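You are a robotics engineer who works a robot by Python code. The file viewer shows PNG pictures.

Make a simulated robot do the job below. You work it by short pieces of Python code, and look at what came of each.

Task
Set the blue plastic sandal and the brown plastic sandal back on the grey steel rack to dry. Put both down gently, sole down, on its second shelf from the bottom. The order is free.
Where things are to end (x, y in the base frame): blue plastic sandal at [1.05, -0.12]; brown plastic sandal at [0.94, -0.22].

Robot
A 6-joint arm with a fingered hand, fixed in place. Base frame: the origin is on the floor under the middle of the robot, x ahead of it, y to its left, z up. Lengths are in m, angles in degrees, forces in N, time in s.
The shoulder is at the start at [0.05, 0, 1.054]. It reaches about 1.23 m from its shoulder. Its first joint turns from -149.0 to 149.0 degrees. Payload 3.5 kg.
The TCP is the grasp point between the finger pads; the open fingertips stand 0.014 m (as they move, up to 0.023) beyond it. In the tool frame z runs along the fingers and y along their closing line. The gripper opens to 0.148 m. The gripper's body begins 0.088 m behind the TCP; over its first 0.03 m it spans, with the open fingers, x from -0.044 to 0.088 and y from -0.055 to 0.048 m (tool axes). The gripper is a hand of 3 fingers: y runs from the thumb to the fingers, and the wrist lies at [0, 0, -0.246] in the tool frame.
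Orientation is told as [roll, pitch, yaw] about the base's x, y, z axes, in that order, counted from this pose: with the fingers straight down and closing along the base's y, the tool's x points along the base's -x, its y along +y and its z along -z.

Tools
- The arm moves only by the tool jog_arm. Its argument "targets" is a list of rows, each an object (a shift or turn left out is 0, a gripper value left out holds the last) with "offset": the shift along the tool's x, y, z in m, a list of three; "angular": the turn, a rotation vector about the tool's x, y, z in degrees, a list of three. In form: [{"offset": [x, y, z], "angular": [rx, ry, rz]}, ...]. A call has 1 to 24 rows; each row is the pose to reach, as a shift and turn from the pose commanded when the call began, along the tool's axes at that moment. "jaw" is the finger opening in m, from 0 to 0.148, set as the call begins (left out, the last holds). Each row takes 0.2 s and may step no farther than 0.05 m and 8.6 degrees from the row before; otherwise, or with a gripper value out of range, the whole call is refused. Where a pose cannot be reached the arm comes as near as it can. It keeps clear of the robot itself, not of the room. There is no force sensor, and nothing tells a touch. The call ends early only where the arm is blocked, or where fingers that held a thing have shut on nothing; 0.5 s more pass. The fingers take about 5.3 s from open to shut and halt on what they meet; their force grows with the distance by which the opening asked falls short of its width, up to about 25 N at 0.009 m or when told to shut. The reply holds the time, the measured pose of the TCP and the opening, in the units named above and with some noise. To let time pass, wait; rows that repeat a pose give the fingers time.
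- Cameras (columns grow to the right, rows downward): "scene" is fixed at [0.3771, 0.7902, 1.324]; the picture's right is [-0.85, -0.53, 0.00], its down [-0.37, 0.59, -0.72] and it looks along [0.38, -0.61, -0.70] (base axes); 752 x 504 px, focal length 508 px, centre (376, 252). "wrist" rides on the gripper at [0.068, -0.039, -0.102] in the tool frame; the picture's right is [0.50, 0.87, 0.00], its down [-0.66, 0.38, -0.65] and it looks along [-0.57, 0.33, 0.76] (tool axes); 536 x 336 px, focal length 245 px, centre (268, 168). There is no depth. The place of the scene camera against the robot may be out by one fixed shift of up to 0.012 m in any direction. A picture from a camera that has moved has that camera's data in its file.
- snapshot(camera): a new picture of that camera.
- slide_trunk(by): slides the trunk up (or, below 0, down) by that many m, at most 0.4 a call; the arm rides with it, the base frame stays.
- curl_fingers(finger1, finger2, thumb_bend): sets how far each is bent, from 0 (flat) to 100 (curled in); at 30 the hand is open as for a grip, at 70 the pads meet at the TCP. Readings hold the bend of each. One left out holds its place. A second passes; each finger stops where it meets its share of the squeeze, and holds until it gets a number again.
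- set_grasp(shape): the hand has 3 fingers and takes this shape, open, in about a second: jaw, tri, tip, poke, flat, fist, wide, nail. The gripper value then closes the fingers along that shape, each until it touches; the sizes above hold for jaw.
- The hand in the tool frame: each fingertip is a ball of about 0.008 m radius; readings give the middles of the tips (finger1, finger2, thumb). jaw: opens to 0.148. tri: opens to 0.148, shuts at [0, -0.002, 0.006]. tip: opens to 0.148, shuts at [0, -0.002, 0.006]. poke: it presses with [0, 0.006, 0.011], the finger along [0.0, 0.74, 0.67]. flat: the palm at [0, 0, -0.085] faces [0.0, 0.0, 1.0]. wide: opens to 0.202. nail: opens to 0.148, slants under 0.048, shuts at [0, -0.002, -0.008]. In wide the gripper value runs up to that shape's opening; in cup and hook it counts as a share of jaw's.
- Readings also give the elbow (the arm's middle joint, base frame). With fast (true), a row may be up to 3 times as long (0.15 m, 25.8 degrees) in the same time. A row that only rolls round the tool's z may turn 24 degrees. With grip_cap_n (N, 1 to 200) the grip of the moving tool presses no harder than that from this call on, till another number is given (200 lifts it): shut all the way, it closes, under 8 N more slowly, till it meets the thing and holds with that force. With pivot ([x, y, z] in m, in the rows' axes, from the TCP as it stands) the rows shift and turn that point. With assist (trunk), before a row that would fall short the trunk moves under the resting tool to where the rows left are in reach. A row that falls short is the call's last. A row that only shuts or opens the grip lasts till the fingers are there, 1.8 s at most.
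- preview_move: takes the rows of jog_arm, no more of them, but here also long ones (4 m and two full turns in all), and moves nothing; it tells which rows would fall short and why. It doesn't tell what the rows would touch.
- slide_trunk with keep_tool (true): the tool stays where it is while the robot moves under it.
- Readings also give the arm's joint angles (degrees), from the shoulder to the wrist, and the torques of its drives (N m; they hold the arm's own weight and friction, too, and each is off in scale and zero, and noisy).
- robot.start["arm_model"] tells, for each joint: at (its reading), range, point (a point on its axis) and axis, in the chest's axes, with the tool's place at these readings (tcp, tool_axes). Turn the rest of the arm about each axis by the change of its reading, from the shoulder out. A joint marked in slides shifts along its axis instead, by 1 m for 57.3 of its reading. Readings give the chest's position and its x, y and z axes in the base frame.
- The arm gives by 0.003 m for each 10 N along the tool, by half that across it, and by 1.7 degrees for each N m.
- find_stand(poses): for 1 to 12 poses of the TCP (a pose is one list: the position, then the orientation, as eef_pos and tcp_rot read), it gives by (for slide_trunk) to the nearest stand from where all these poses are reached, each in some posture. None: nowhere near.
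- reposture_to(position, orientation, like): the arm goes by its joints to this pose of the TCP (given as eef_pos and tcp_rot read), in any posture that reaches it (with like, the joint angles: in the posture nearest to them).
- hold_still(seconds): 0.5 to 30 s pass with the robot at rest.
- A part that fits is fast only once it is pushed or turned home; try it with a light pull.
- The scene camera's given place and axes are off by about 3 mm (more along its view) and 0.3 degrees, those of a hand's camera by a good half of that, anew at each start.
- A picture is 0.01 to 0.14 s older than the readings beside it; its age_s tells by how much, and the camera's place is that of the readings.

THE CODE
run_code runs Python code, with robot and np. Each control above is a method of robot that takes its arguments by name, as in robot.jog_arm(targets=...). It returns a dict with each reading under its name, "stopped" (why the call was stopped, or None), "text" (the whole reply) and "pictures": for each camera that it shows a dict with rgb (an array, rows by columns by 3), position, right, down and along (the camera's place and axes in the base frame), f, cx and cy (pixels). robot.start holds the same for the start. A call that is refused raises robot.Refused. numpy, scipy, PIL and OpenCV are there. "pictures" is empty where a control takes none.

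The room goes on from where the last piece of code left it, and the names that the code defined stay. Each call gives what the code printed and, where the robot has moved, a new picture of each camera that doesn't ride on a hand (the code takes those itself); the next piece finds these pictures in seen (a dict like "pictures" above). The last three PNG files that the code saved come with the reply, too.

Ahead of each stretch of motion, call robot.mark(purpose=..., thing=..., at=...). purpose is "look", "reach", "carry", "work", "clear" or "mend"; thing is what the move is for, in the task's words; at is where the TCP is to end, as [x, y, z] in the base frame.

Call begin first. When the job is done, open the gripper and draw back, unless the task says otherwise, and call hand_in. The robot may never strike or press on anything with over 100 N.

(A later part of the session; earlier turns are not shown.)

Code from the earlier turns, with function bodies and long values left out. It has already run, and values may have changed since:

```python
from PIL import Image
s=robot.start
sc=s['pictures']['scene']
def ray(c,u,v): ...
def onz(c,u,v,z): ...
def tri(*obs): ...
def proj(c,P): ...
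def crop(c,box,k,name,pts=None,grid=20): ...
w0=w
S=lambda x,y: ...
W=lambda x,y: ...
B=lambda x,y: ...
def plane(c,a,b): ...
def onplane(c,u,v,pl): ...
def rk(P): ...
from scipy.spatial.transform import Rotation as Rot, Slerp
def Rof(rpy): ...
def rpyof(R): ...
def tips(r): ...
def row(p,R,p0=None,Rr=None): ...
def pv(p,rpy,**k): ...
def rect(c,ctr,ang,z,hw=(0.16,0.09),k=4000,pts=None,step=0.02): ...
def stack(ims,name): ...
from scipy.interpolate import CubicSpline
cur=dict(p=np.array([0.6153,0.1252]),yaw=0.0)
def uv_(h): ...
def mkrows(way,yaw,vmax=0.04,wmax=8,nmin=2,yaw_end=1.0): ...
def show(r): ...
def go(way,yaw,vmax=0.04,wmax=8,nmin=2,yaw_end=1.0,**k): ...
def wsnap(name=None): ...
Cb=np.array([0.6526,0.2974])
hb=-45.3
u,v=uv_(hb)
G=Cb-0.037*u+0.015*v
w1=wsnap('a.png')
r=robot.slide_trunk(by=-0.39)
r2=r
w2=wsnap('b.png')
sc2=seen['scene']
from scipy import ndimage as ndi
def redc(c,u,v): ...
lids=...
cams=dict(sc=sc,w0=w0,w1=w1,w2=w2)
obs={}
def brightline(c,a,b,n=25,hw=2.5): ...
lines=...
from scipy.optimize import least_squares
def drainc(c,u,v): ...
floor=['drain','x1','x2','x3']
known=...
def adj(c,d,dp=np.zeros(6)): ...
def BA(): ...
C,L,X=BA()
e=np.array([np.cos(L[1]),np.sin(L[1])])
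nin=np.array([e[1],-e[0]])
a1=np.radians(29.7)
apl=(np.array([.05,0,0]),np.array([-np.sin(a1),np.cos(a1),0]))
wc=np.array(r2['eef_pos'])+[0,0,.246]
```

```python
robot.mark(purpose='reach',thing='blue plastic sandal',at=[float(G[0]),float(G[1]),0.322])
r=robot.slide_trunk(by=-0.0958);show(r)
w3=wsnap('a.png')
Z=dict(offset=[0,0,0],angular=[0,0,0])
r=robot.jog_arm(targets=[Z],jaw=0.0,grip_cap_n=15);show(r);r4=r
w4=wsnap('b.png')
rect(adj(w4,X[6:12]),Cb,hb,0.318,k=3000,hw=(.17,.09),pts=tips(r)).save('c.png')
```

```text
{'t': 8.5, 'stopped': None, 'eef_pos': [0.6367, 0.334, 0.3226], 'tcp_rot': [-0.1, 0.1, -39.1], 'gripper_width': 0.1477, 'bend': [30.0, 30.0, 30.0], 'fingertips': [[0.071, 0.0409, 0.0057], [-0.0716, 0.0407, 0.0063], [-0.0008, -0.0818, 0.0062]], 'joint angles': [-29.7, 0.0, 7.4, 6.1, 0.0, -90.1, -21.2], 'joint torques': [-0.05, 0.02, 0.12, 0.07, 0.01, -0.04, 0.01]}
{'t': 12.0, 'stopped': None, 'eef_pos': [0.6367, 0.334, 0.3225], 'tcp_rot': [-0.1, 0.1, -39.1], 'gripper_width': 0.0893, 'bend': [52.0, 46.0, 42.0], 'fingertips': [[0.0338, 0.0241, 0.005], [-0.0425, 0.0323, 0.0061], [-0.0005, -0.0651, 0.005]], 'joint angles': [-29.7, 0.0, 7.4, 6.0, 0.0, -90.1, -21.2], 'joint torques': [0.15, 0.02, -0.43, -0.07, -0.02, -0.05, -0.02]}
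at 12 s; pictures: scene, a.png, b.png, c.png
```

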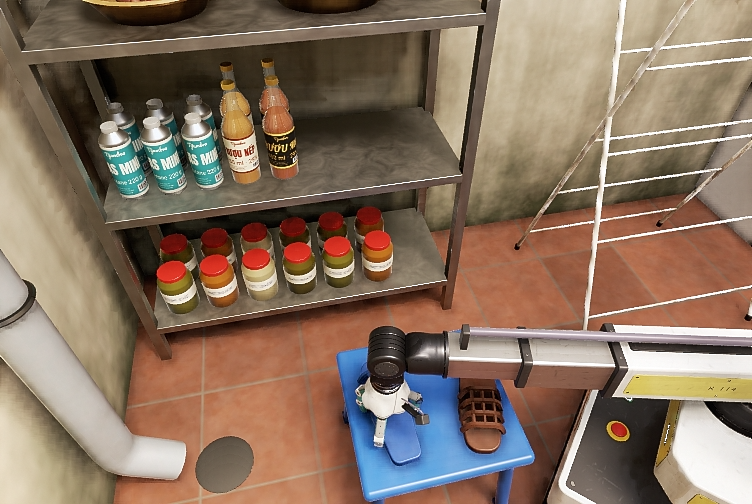

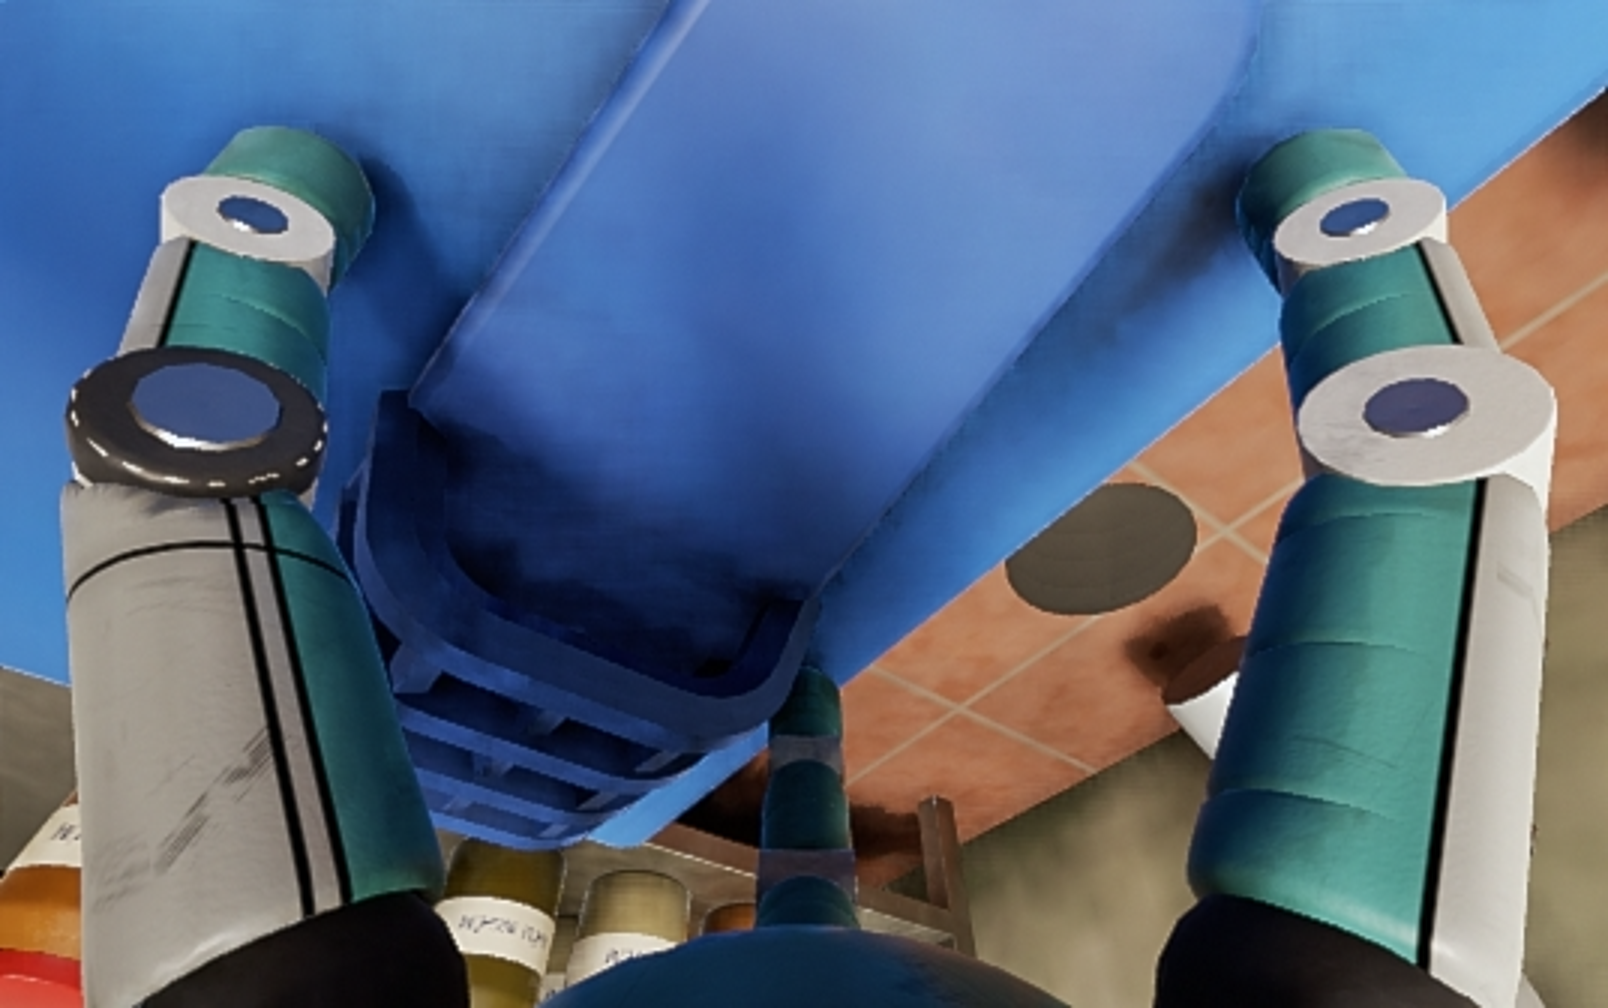

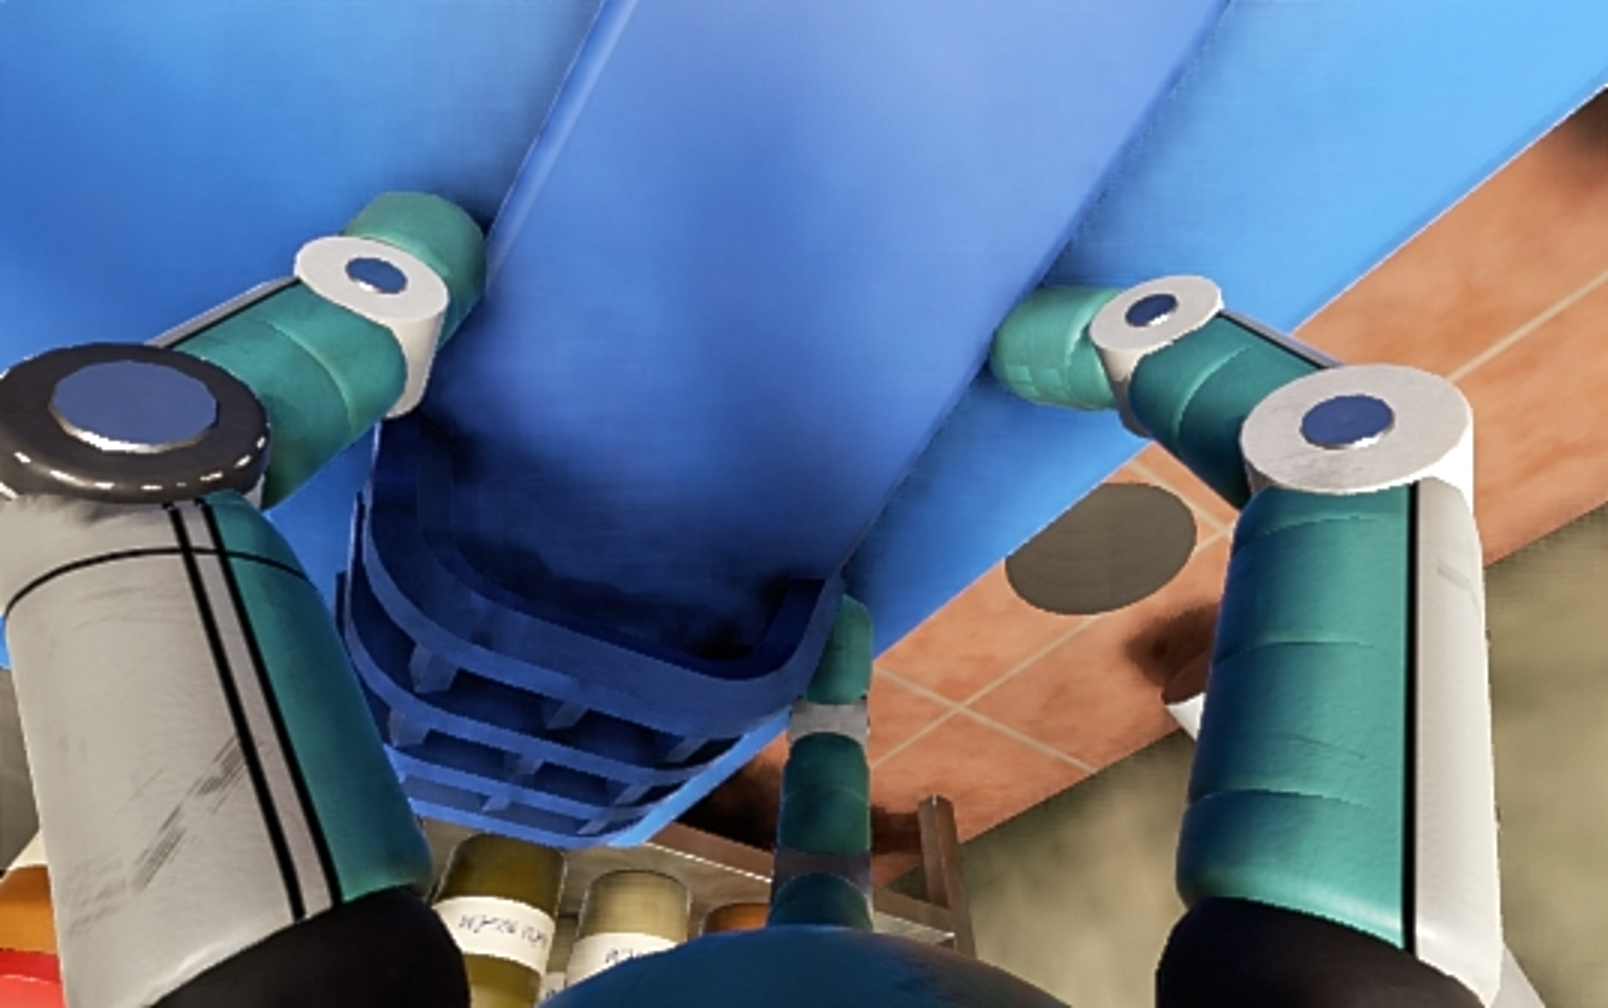

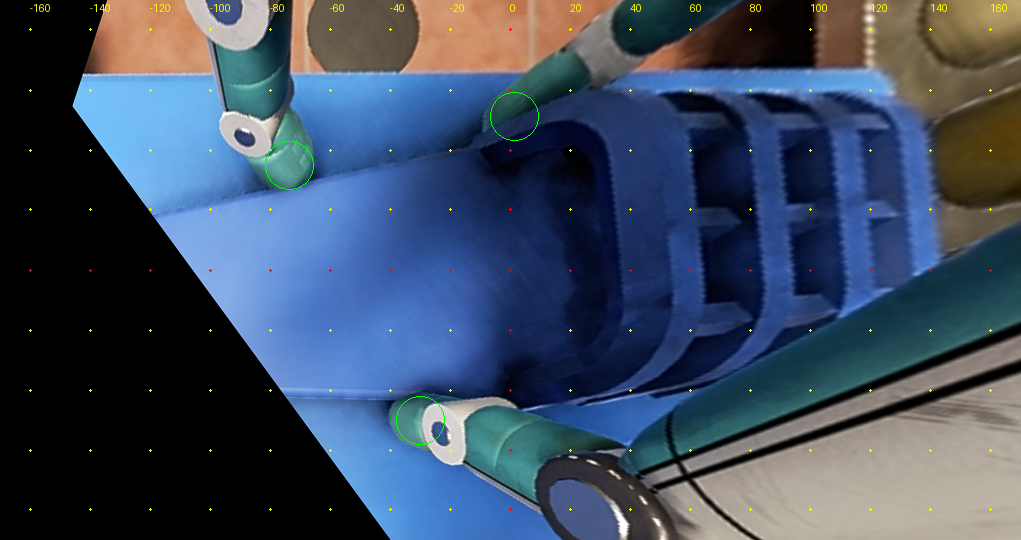

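```python
c3=adj(w3,X[6:12]);c4=adj(w4,X[6:12]);print(c3['position'],C['w2']['position'])
def br(c,g=0.6):
    o=dict(c);o['rgb']=(255*(c['rgb']/255.)**g).astype(np.uint8);return o
stack([rect(br(c),Cb-0.04*u,hb,0.318,k=5500,hw=(.10,.06),step=0.01) for c in (C['w2'],c3)],'a.png')
crop(seen['scene'],(340,380,450,480),10,'b.png',pts=tips(r4))
```

```text
[0.5617 0.3464 0.4244] [0.5611 0.3462 0.5198]
at 12 s; pictures: a.png, b.png
```

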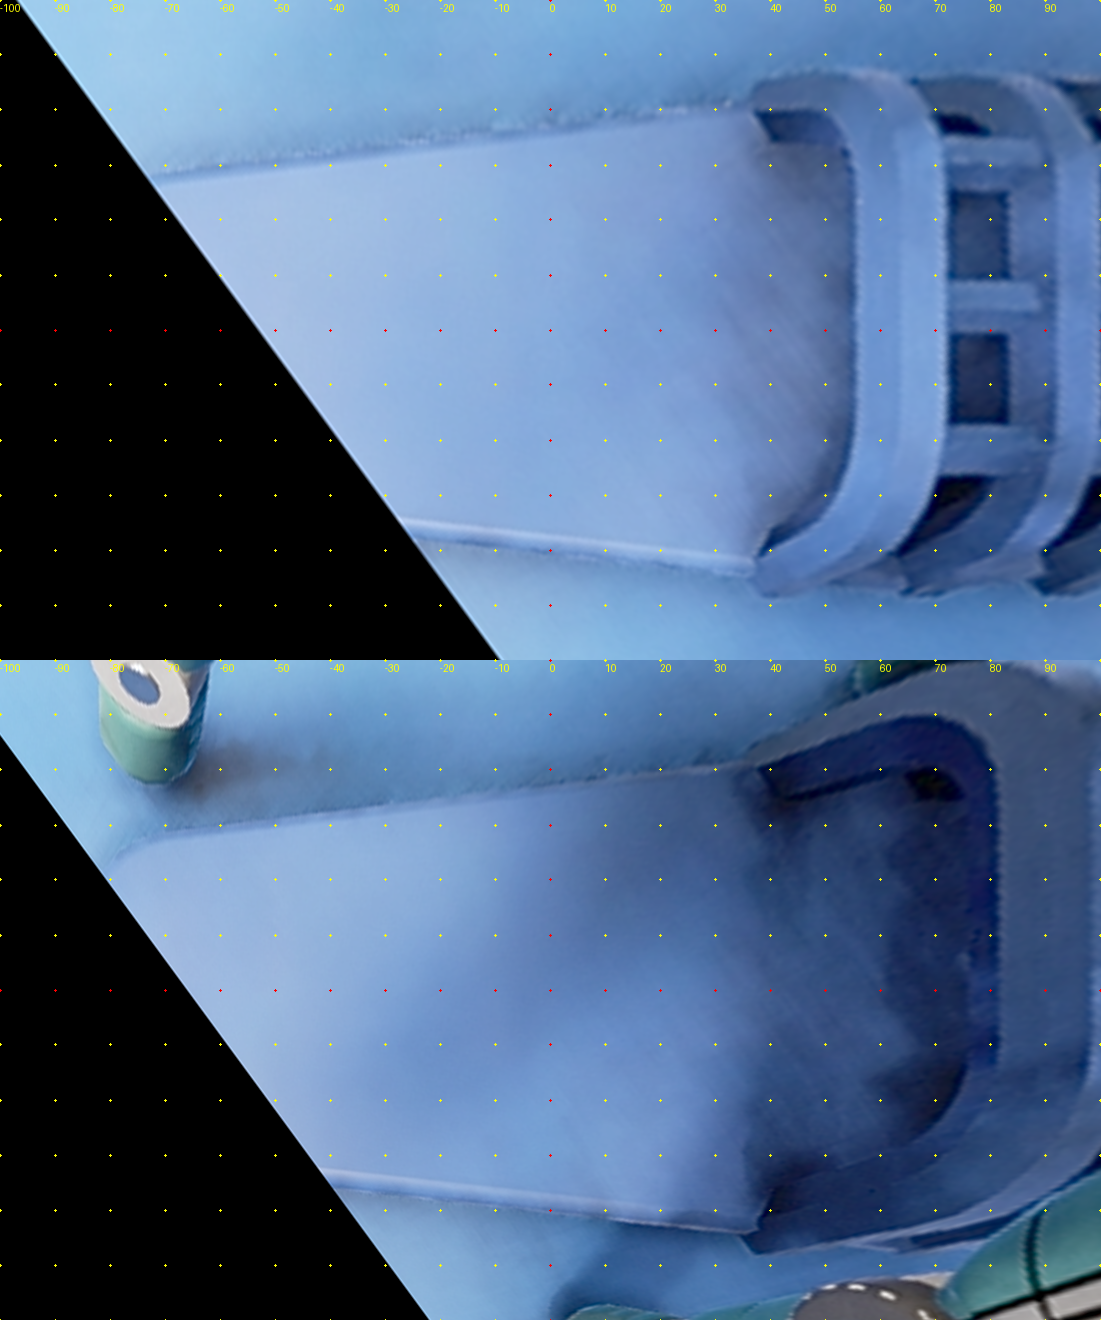

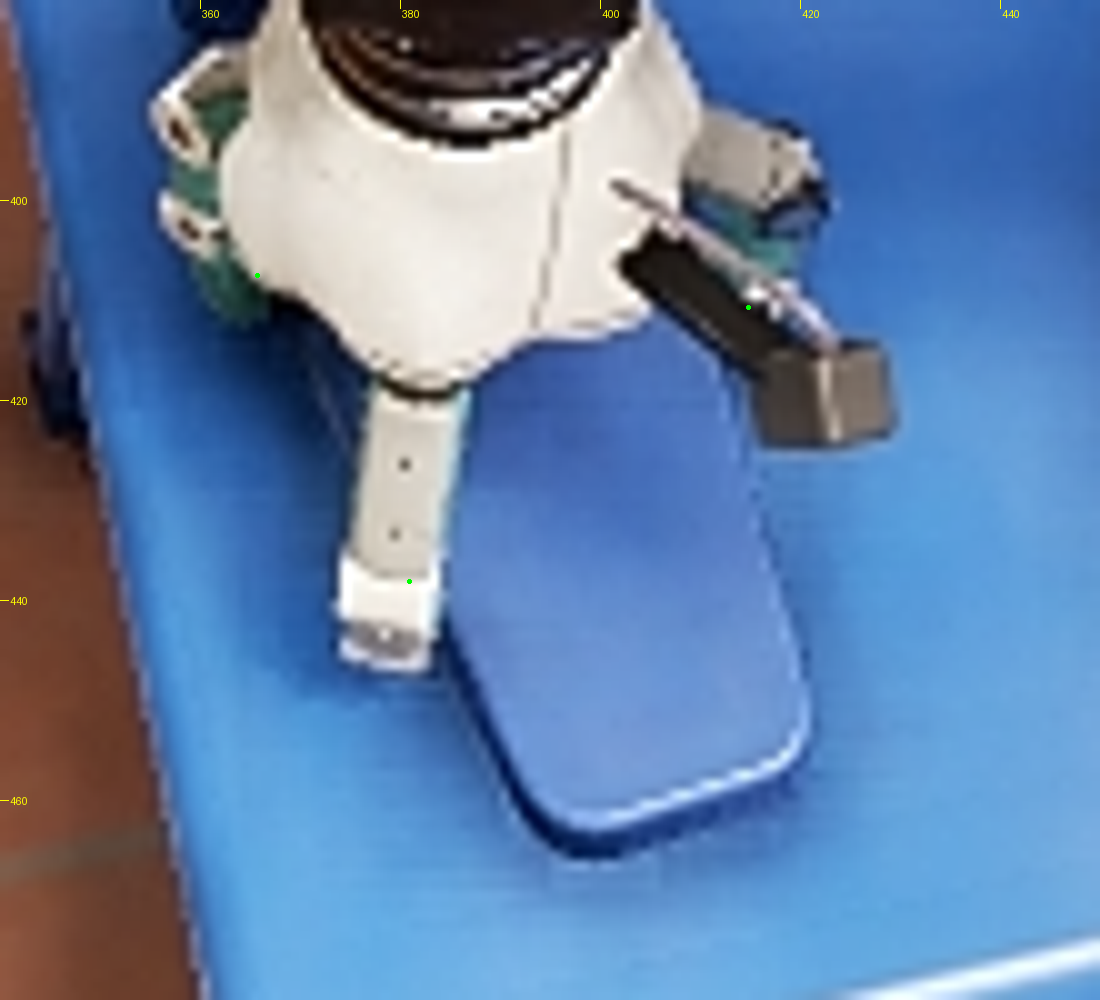

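```python
robot.mark(purpose='carry',thing='blue plastic sandal',at=[1.036,-0.10,0.573])
r=robot.slide_trunk(by=0.025);show(r)
w5=wsnap('a.png')
Image.fromarray(np.dstack([br(w4)['rgb'][...,1],br(w5)['rgb'][...,1],br(w5)['rgb'][...,1]])).resize((1608,1008),Image.BICUBIC).save('b.png')
```

```text
{'t': 13.1, 'stopped': None, 'eef_pos': [0.6352, 0.3351, 0.3472], 'tcp_rot': [-0.1, 0.2, -39.1], 'gripper_width': 0.0895, 'bend': [53.0, 46.0, 42.0], 'fingertips': [[0.0343, 0.0228, 0.0052], [-0.0434, 0.0288, 0.0056], [0.0006, -0.0665, 0.0051]], 'joint angles': [-29.7, 0.0, 7.4, 6.1, 0.1, -90.1, -21.2], 'joint torques': [-0.23, 0.02, 0.03, 0.17, -0.05, -0.04, 0.0]}
at 13 s; pictures: scene, a.png, b.png
```

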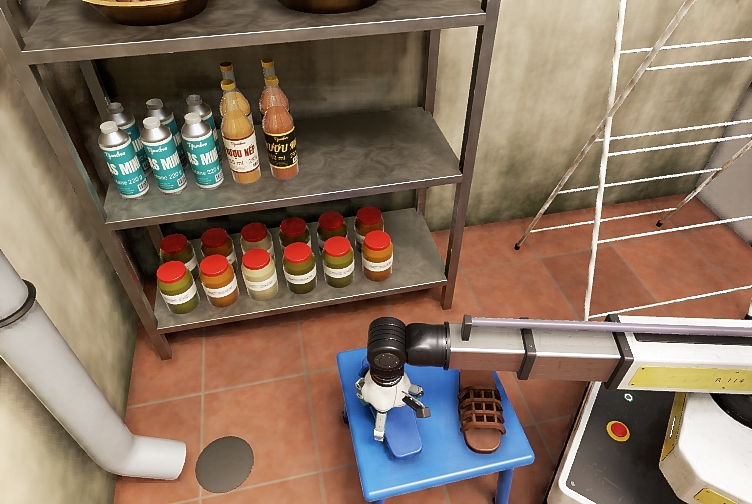

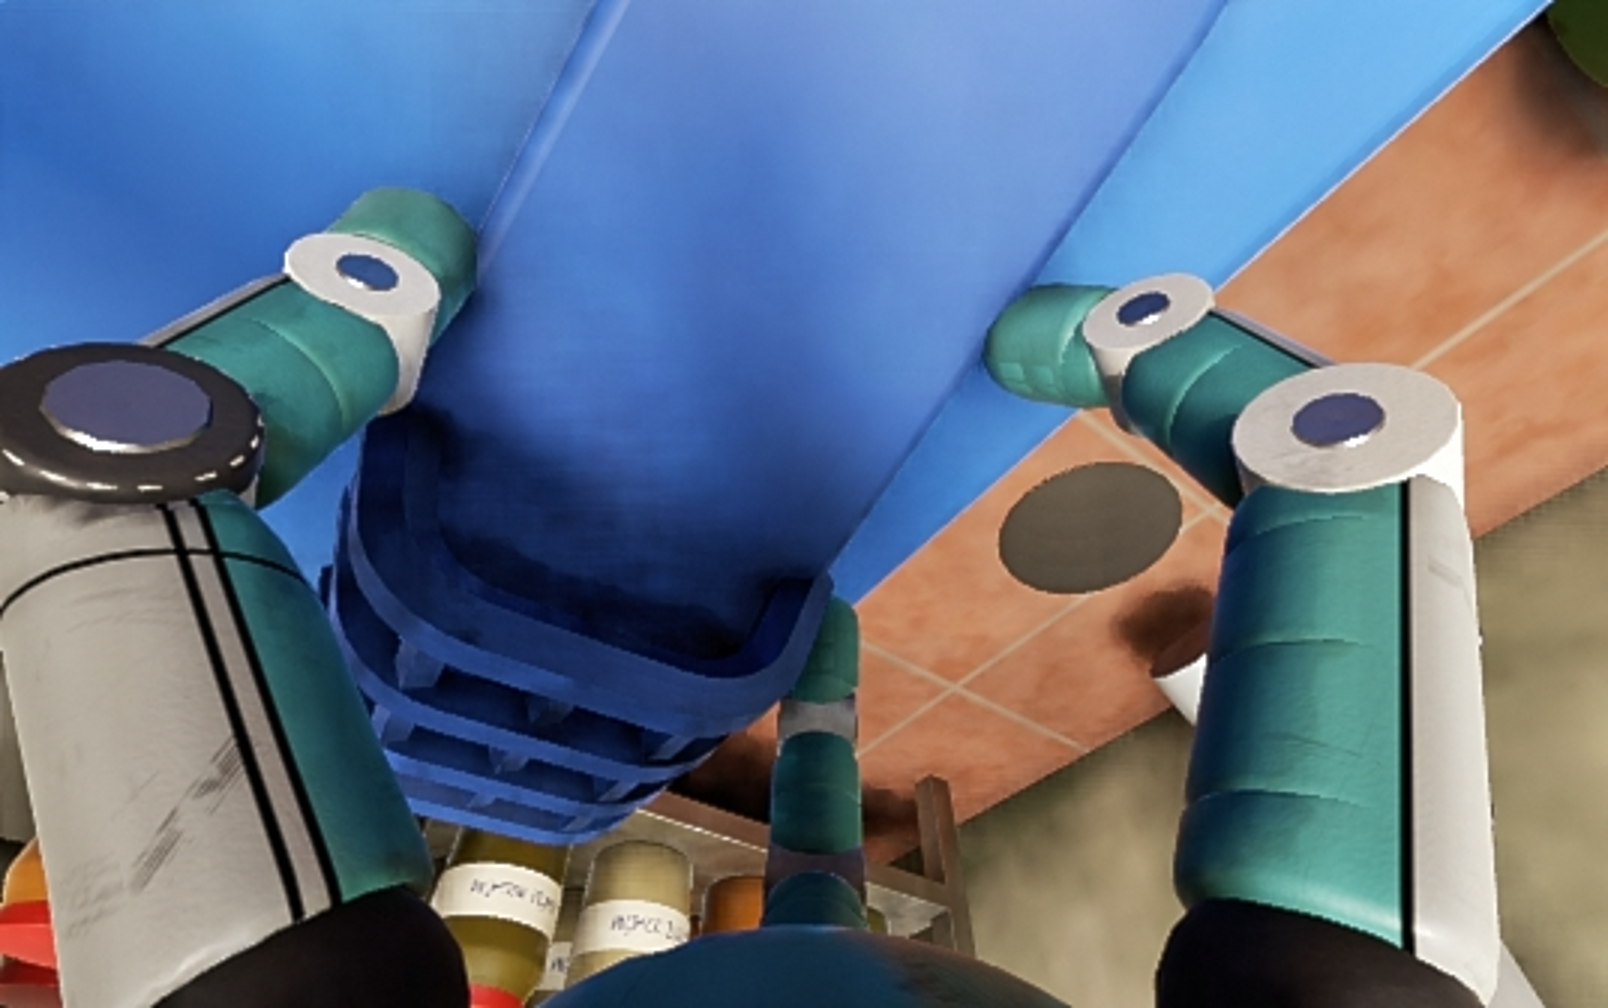

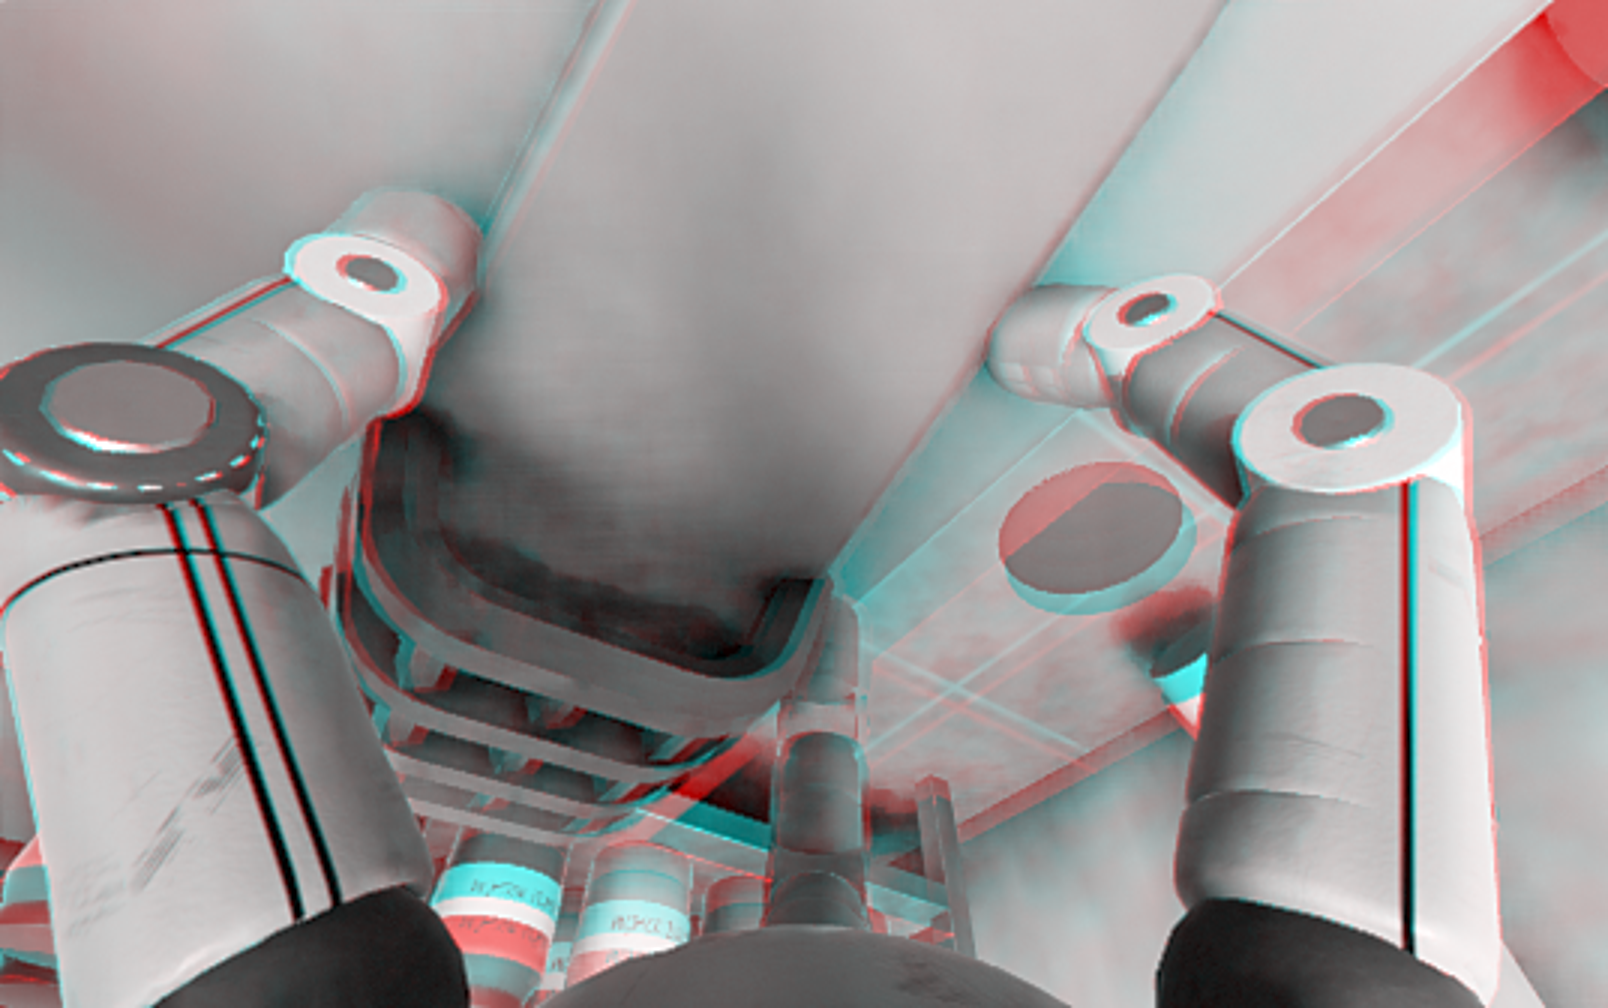

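```python
r=robot.slide_trunk(by=0.25);show(r);r6=r
w6=wsnap('a.png')
Image.fromarray(np.dstack([br(w5)['rgb'][...,1],br(w6)['rgb'][...,1],br(w6)['rgb'][...,1]])).resize((1072,672),Image.BICUBIC).save('b.png')
sc6=robot.snapshot(camera='scene')['pictures']['scene']
p=np.array(r['eef_pos'])
stack([rect(br(c),p,r['tcp_rot'][2],p[2]-0.004,k=3000,hw=(.19,.09),pts=tips(r)) for c in (adj(w6,X[6:12]),adj(sc6,X[:6]))],'c.png')
```

```text
{'t': 15.2, 'stopped': 'the held thing left the tool; the commanded pose is now the measured one', 'eef_pos': [0.6361, 0.3338, 0.466], 'tcp_rot': [-0.1, 0.1, -39.1], 'gripper_width': 0.0415, 'bend': [72.0, 70.0, 58.0], 'fingertips': [[0.0069, 0.0042, -0.0025], [-0.0126, 0.008, -0.0025], [-0.0003, -0.022, 0.0009]], 'joint angles': [-29.7, 0.0, 7.4, 6.1, 0.0, -90.1, -21.2], 'joint torques': [-0.36, 0.02, -0.23, 0.1, -0.04, -0.05, 0.03]}
at 16 s; pictures: scene, a.png, b.png, c.png
```

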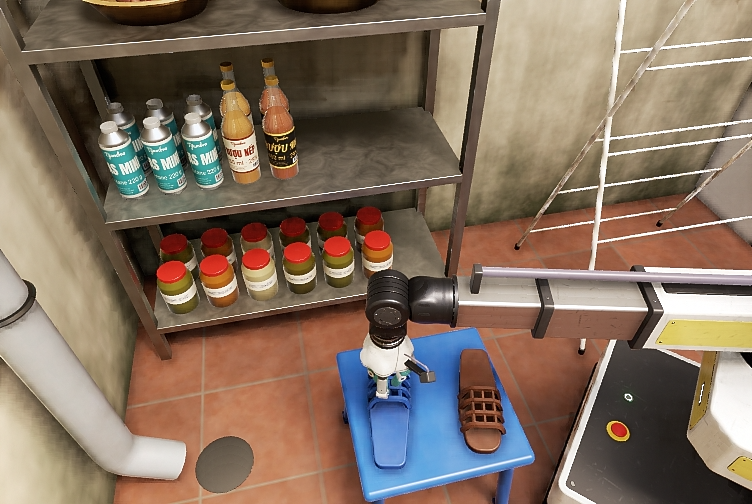

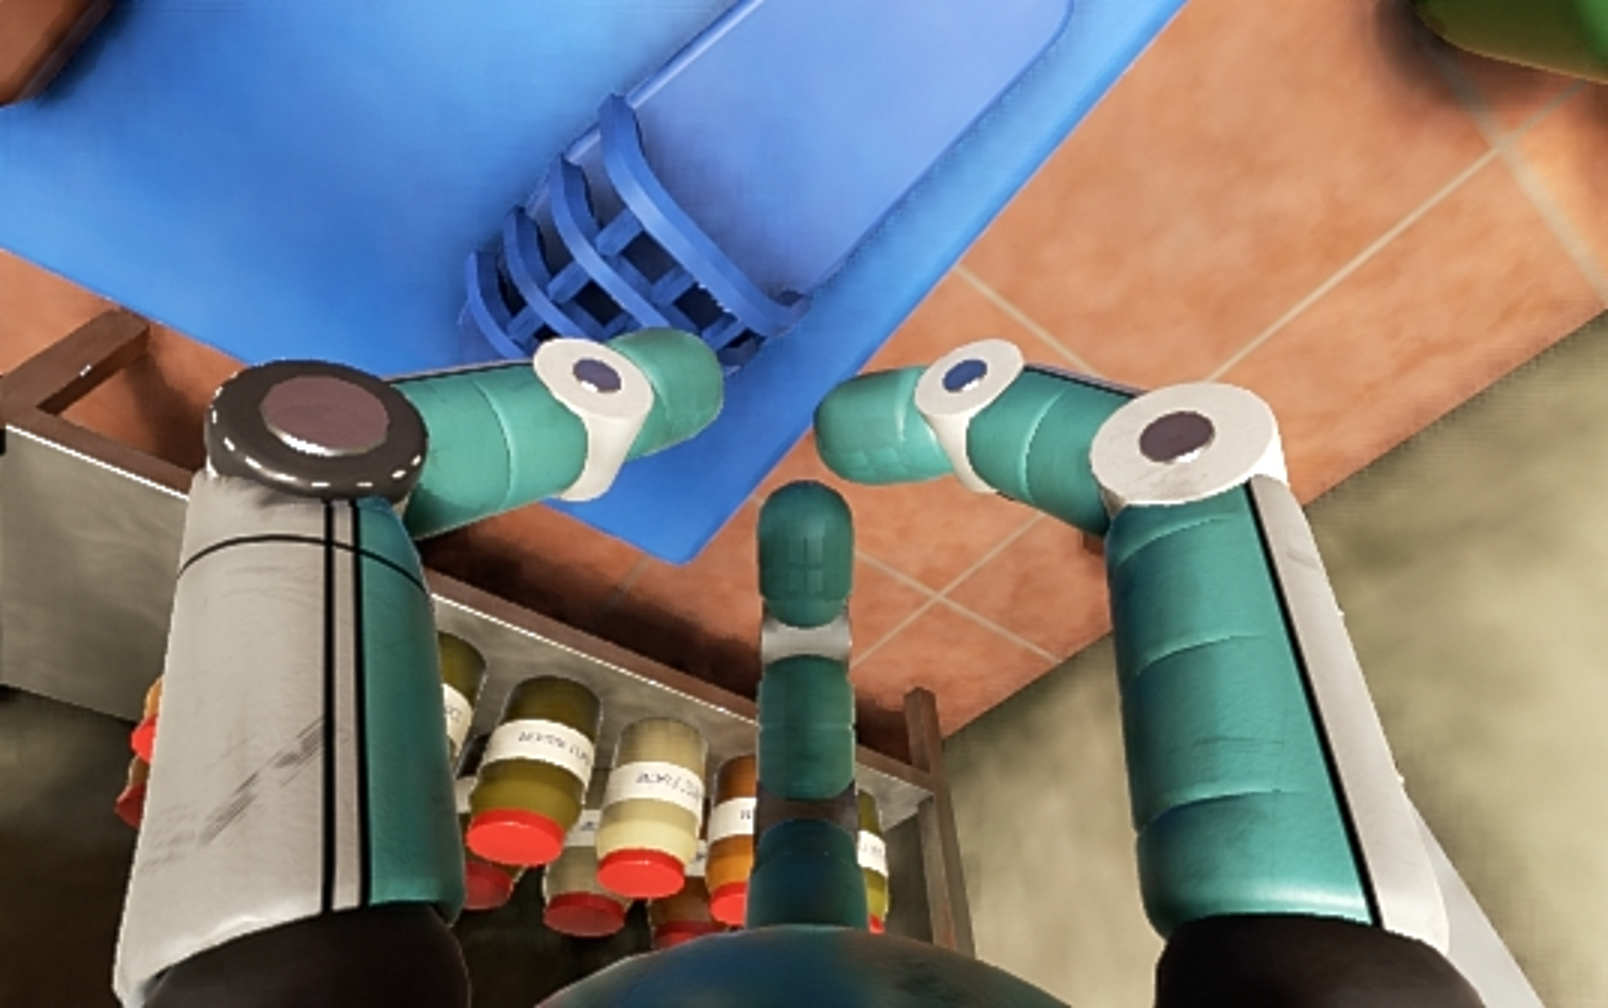

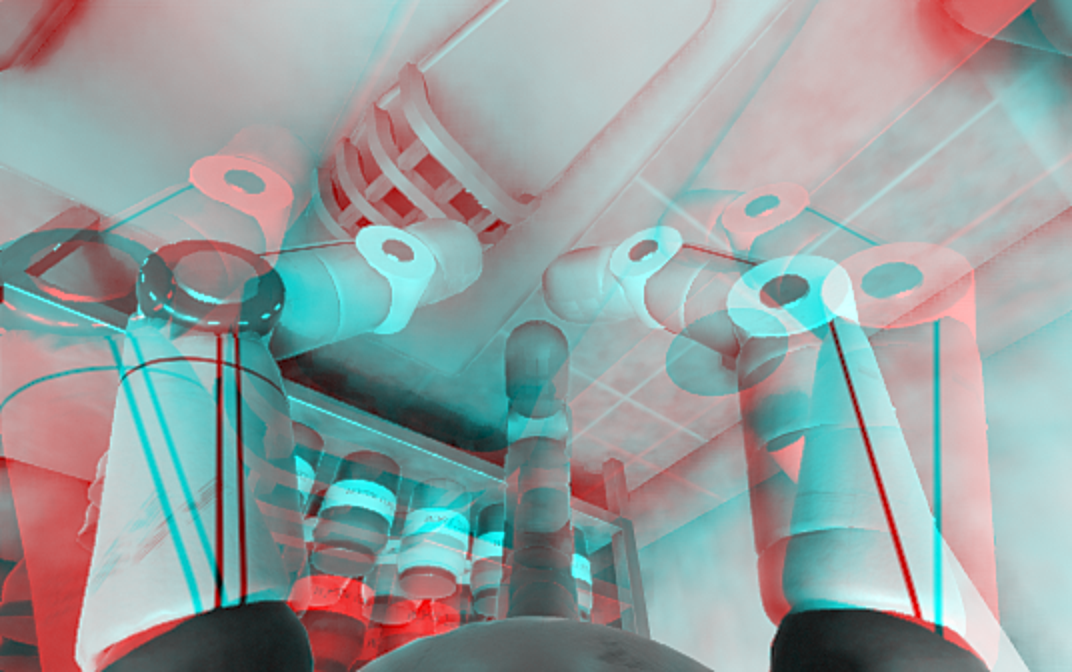

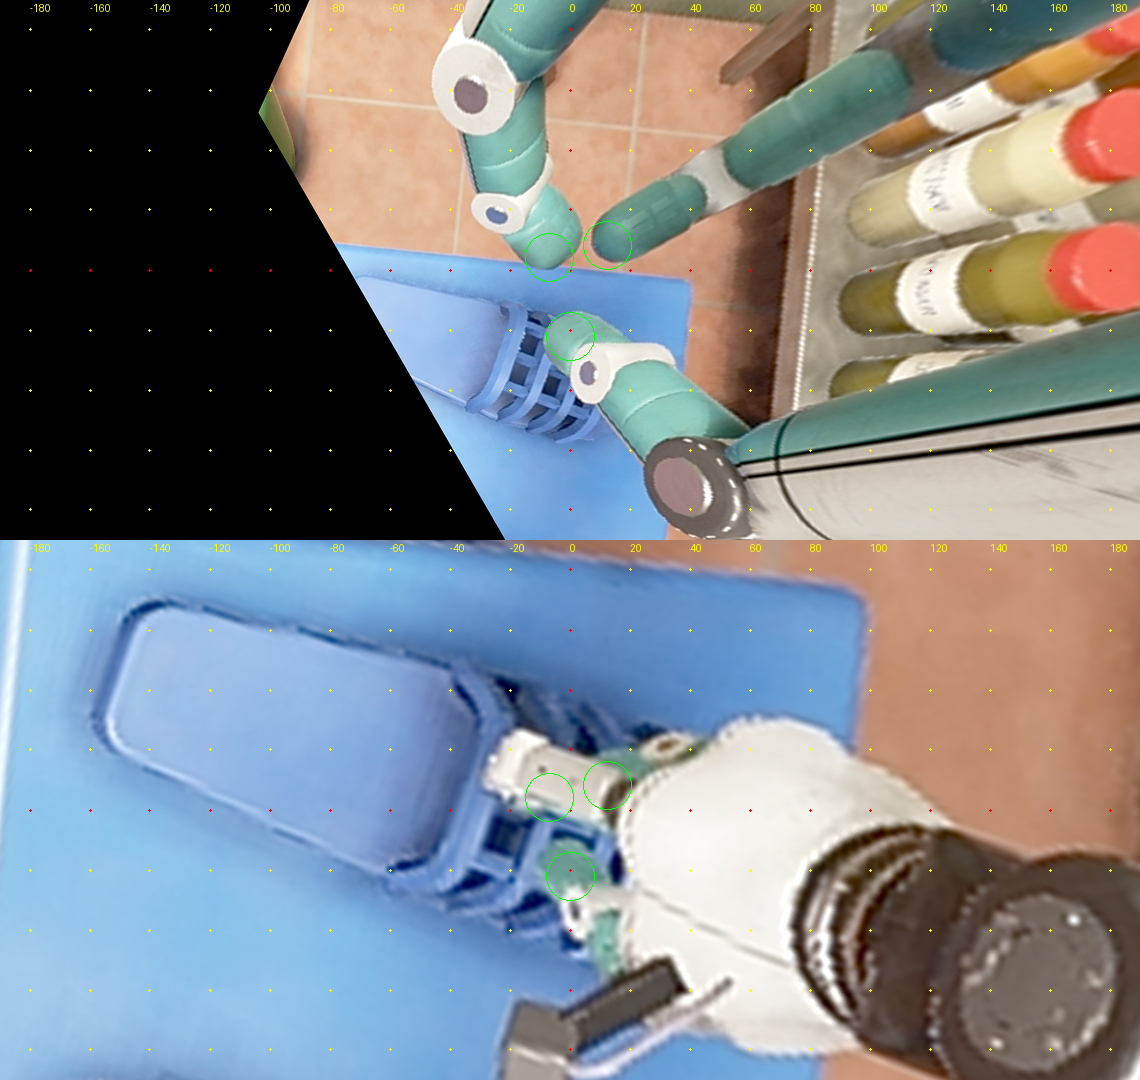

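```python
w7=wsnap();sc7=seen['scene']
Cb2=np.array([0.655,0.305]);hb2=-57
stack([rect(br(c,.8),Cb2,hb2,0.318,k=3500,hw=(.17,.09)) for c in (adj(w7,X[6:12]),adj(sc7,X[:6]))],'c.png')
```

```text
at 16 s; pictures: c.png
```

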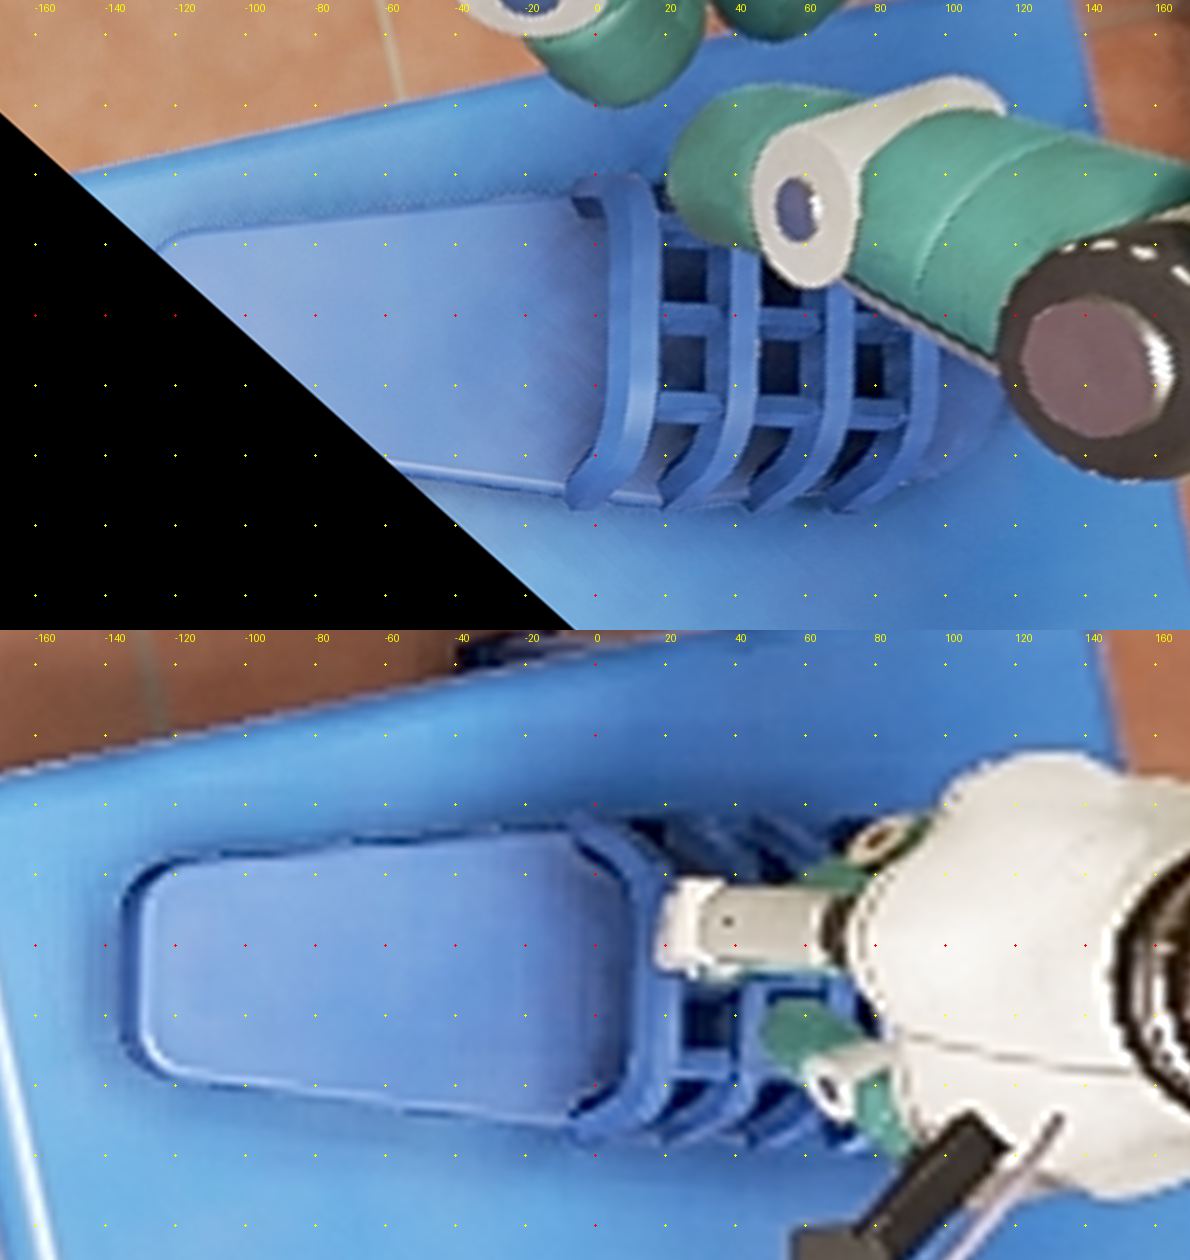

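```python
Rt=Rof(r4['tcp_rot']);ct=dict(c4);ct['position']=Rt.T@(c4['position']-np.array(r4['eef_pos']))
for k in('right','down','along'):ct[k]=Rt.T@c4[k]
print(ct['position'])
for nm,a,b,tip in [('open',(205,403),(252,215),(.0818,.0062)),('w4',(135,405),(376,273),(.0651,.005)),('w5',(127,404),(367,270),(.0665,.0051)),('w6',(326,412),(596,374),(.026,.001))]:
    A=onplane(ct,a[0]/3,a[1]/3,(np.array([.0105,0,0]),np.array([1.,0,0])));Bq=onplane(ct,b[0]/3,b[1]/3,(np.array([.0095,0,0]),np.array([1.,0,0])))
    print('thumb',nm,A,Bq,'lean out',np.degrees(np.arctan2(tip[0]+Bq[1],tip[1]-Bq[2])),np.hypot(tip[0]+Bq[1],tip[1]-Bq[2]))
rd=np.array([.866,.5,0]);lt=np.array([.5,-.866,0])
for nm,a,b,tip,dl in [('open',(1416,406),(1355,216),(.082,.0057),0),('w4',(1347,420),(1150,310),(.0413,.005),.003)]:
    A=onplane(ct,a[0]/3,a[1]/3,(lt*(.0105-dl/2),lt));Bq=onplane(ct,b[0]/3,b[1]/3,(lt*(.0095-dl),lt))
    print('f1',nm,A@rd,A[2],Bq@rd,Bq[2],'lean out',np.degrees(np.arctan2(tip[0]-Bq@rd,tip[1]-Bq[2])))
```

```text
[ 0.0661 -0.0378 -0.1016]
thumb open [ 0.0105 -0.0646 -0.0485] [ 0.0095 -0.0764 -0.0181] lean out 12.46741582742995 0.024869289835040033
thumb w4 [ 0.0105 -0.068  -0.0514] [ 0.0095 -0.0632 -0.0184] lean out 4.724563267871715 0.023447715943799224
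thumb w5 [ 0.0105 -0.0685 -0.0516] [ 0.0095 -0.0641 -0.0186] lean out 5.837591474480708 0.02379896667476892
thumb w6 [ 0.0105 -0.057  -0.0442] [ 0.0095 -0.0361 -0.0186] lean out -27.366899265951783 0.022018457606777918
f1 open 0.06569049911693647 -0.049739987326872126 0.07682985289135918 -0.01872927359921807 lean out 11.949601147471238
f1 w4 0.061731500096473296 -0.04702213820593166 0.05524074889113656 -0.014468349862360466 lean out -35.60540748392032
at 16 s; pictures: none, as the robot has not moved
```

```python
u,v=uv_(-57);Cb=Cb2-0.004*u-0.0085*v;hb=-58.0
u,v=uv_(hb);G=Cb-0.020*u+0.0125*v;print(Cb,G)
cur=dict(p=np.array([0.6361,0.3338]),yaw=-39.1)
robot.mark(purpose='mend',thing='blue plastic sandal',at=[float(G[0]),float(G[1]),0.315])
r=go([G],hb+5,nmin=5,jaw=0.148)
w8=wsnap()
rect(br(adj(w8,X[6:12]),.8),Cb,hb,0.318,k=3500,hw=(.17,.09),pts=tips(r)).save('a.png')
```

```text
[0.6457 0.3037] [0.6457 0.3273]
{'t': 17.9, 'stopped': None, 'eef_pos': [0.6445, 0.328, 0.4667], 'tcp_rot': [-0.2, 0.0, -52.9], 'gripper_width': 0.0892, 'bend': [46.0, 46.0, 46.0], 'fingertips': [[0.0447, 0.025, 0.0051], [-0.0446, 0.0261, 0.0063], [-0.0009, -0.0532, 0.0061]], 'joint angles': [-28.9, 0.0, 7.6, 6.2, 0.0, -90.2, -8.2], 'joint torques': [-0.54, 0.02, -0.21, -0.2, 0.0, 0.0, -0.04]}
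at 18 s; pictures: scene, a.png
```

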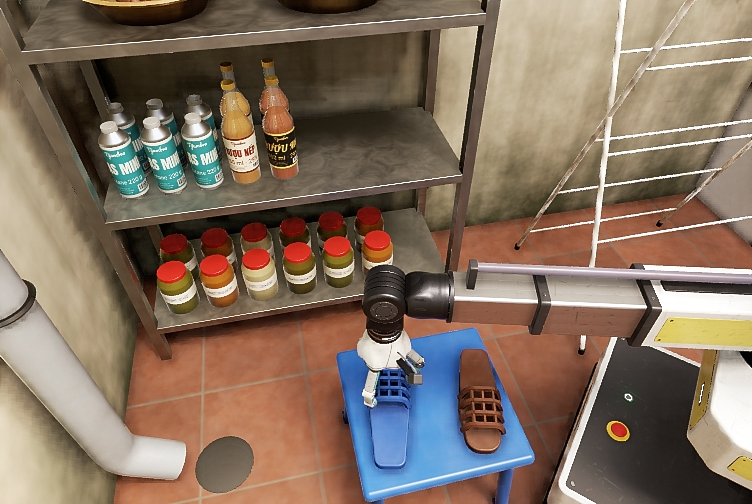

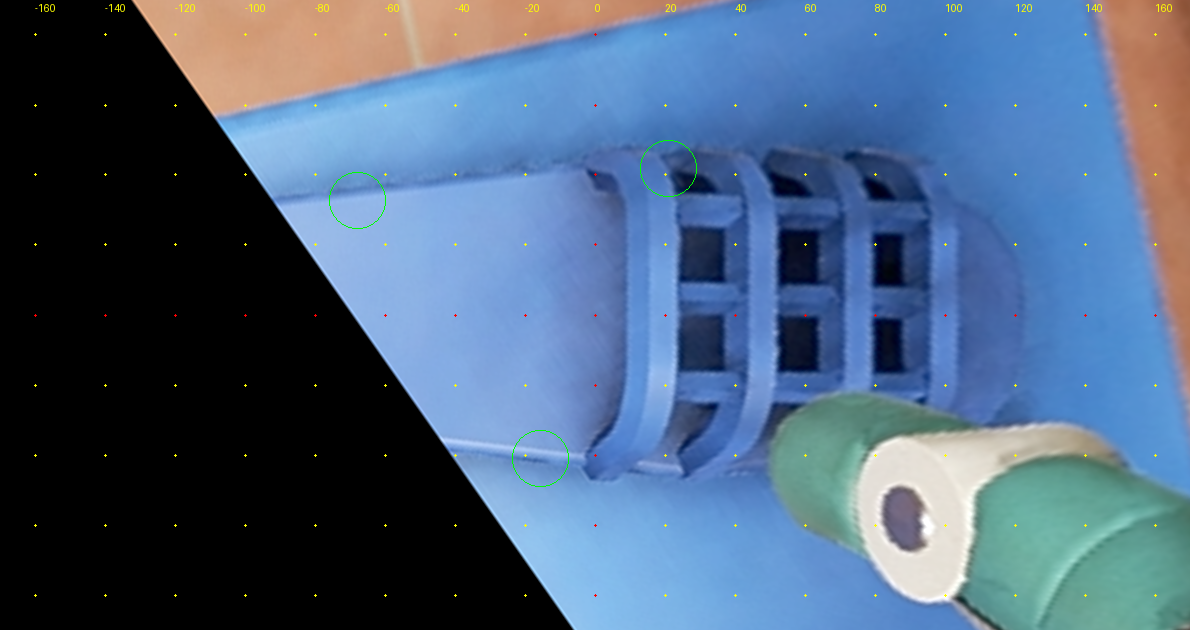

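```python
q=robot.snapshot(camera='wrist');print(q.get('gripper_width'),q.get('t'),q.get('eef_pos'))
assert q.get('gripper_width',0)>0.145
r=robot.slide_trunk(by=-0.152);show(r)
w9=wsnap('a.png')
assert r['stopped'] is None and abs(r['gripper_width']-0.1477)<0.004
r=robot.jog_arm(targets=[Z],jaw=0.0,grip_cap_n=18);show(r);r10=r
w10=wsnap('b.png')
rect(br(adj(w10,X[6:12]),.7),Cb,hb,0.318,k=3500,hw=(.17,.09),pts=tips(r)).save('c.png')
```

```text
None None None
Traceback (most recent call last):
  File "code18", line 3, in <module>
    assert q.get('gripper_width',0)>0.145
           ^^^^^^^^^^^^^^^^^^^^^^^^^^^^^^
AssertionError
at 19 s; pictures: none, as the robot has not moved
```

```python
print(q['text']);w8=wsnap('a.png')
```

```text
taken
at 19 s; pictures: a.png
```

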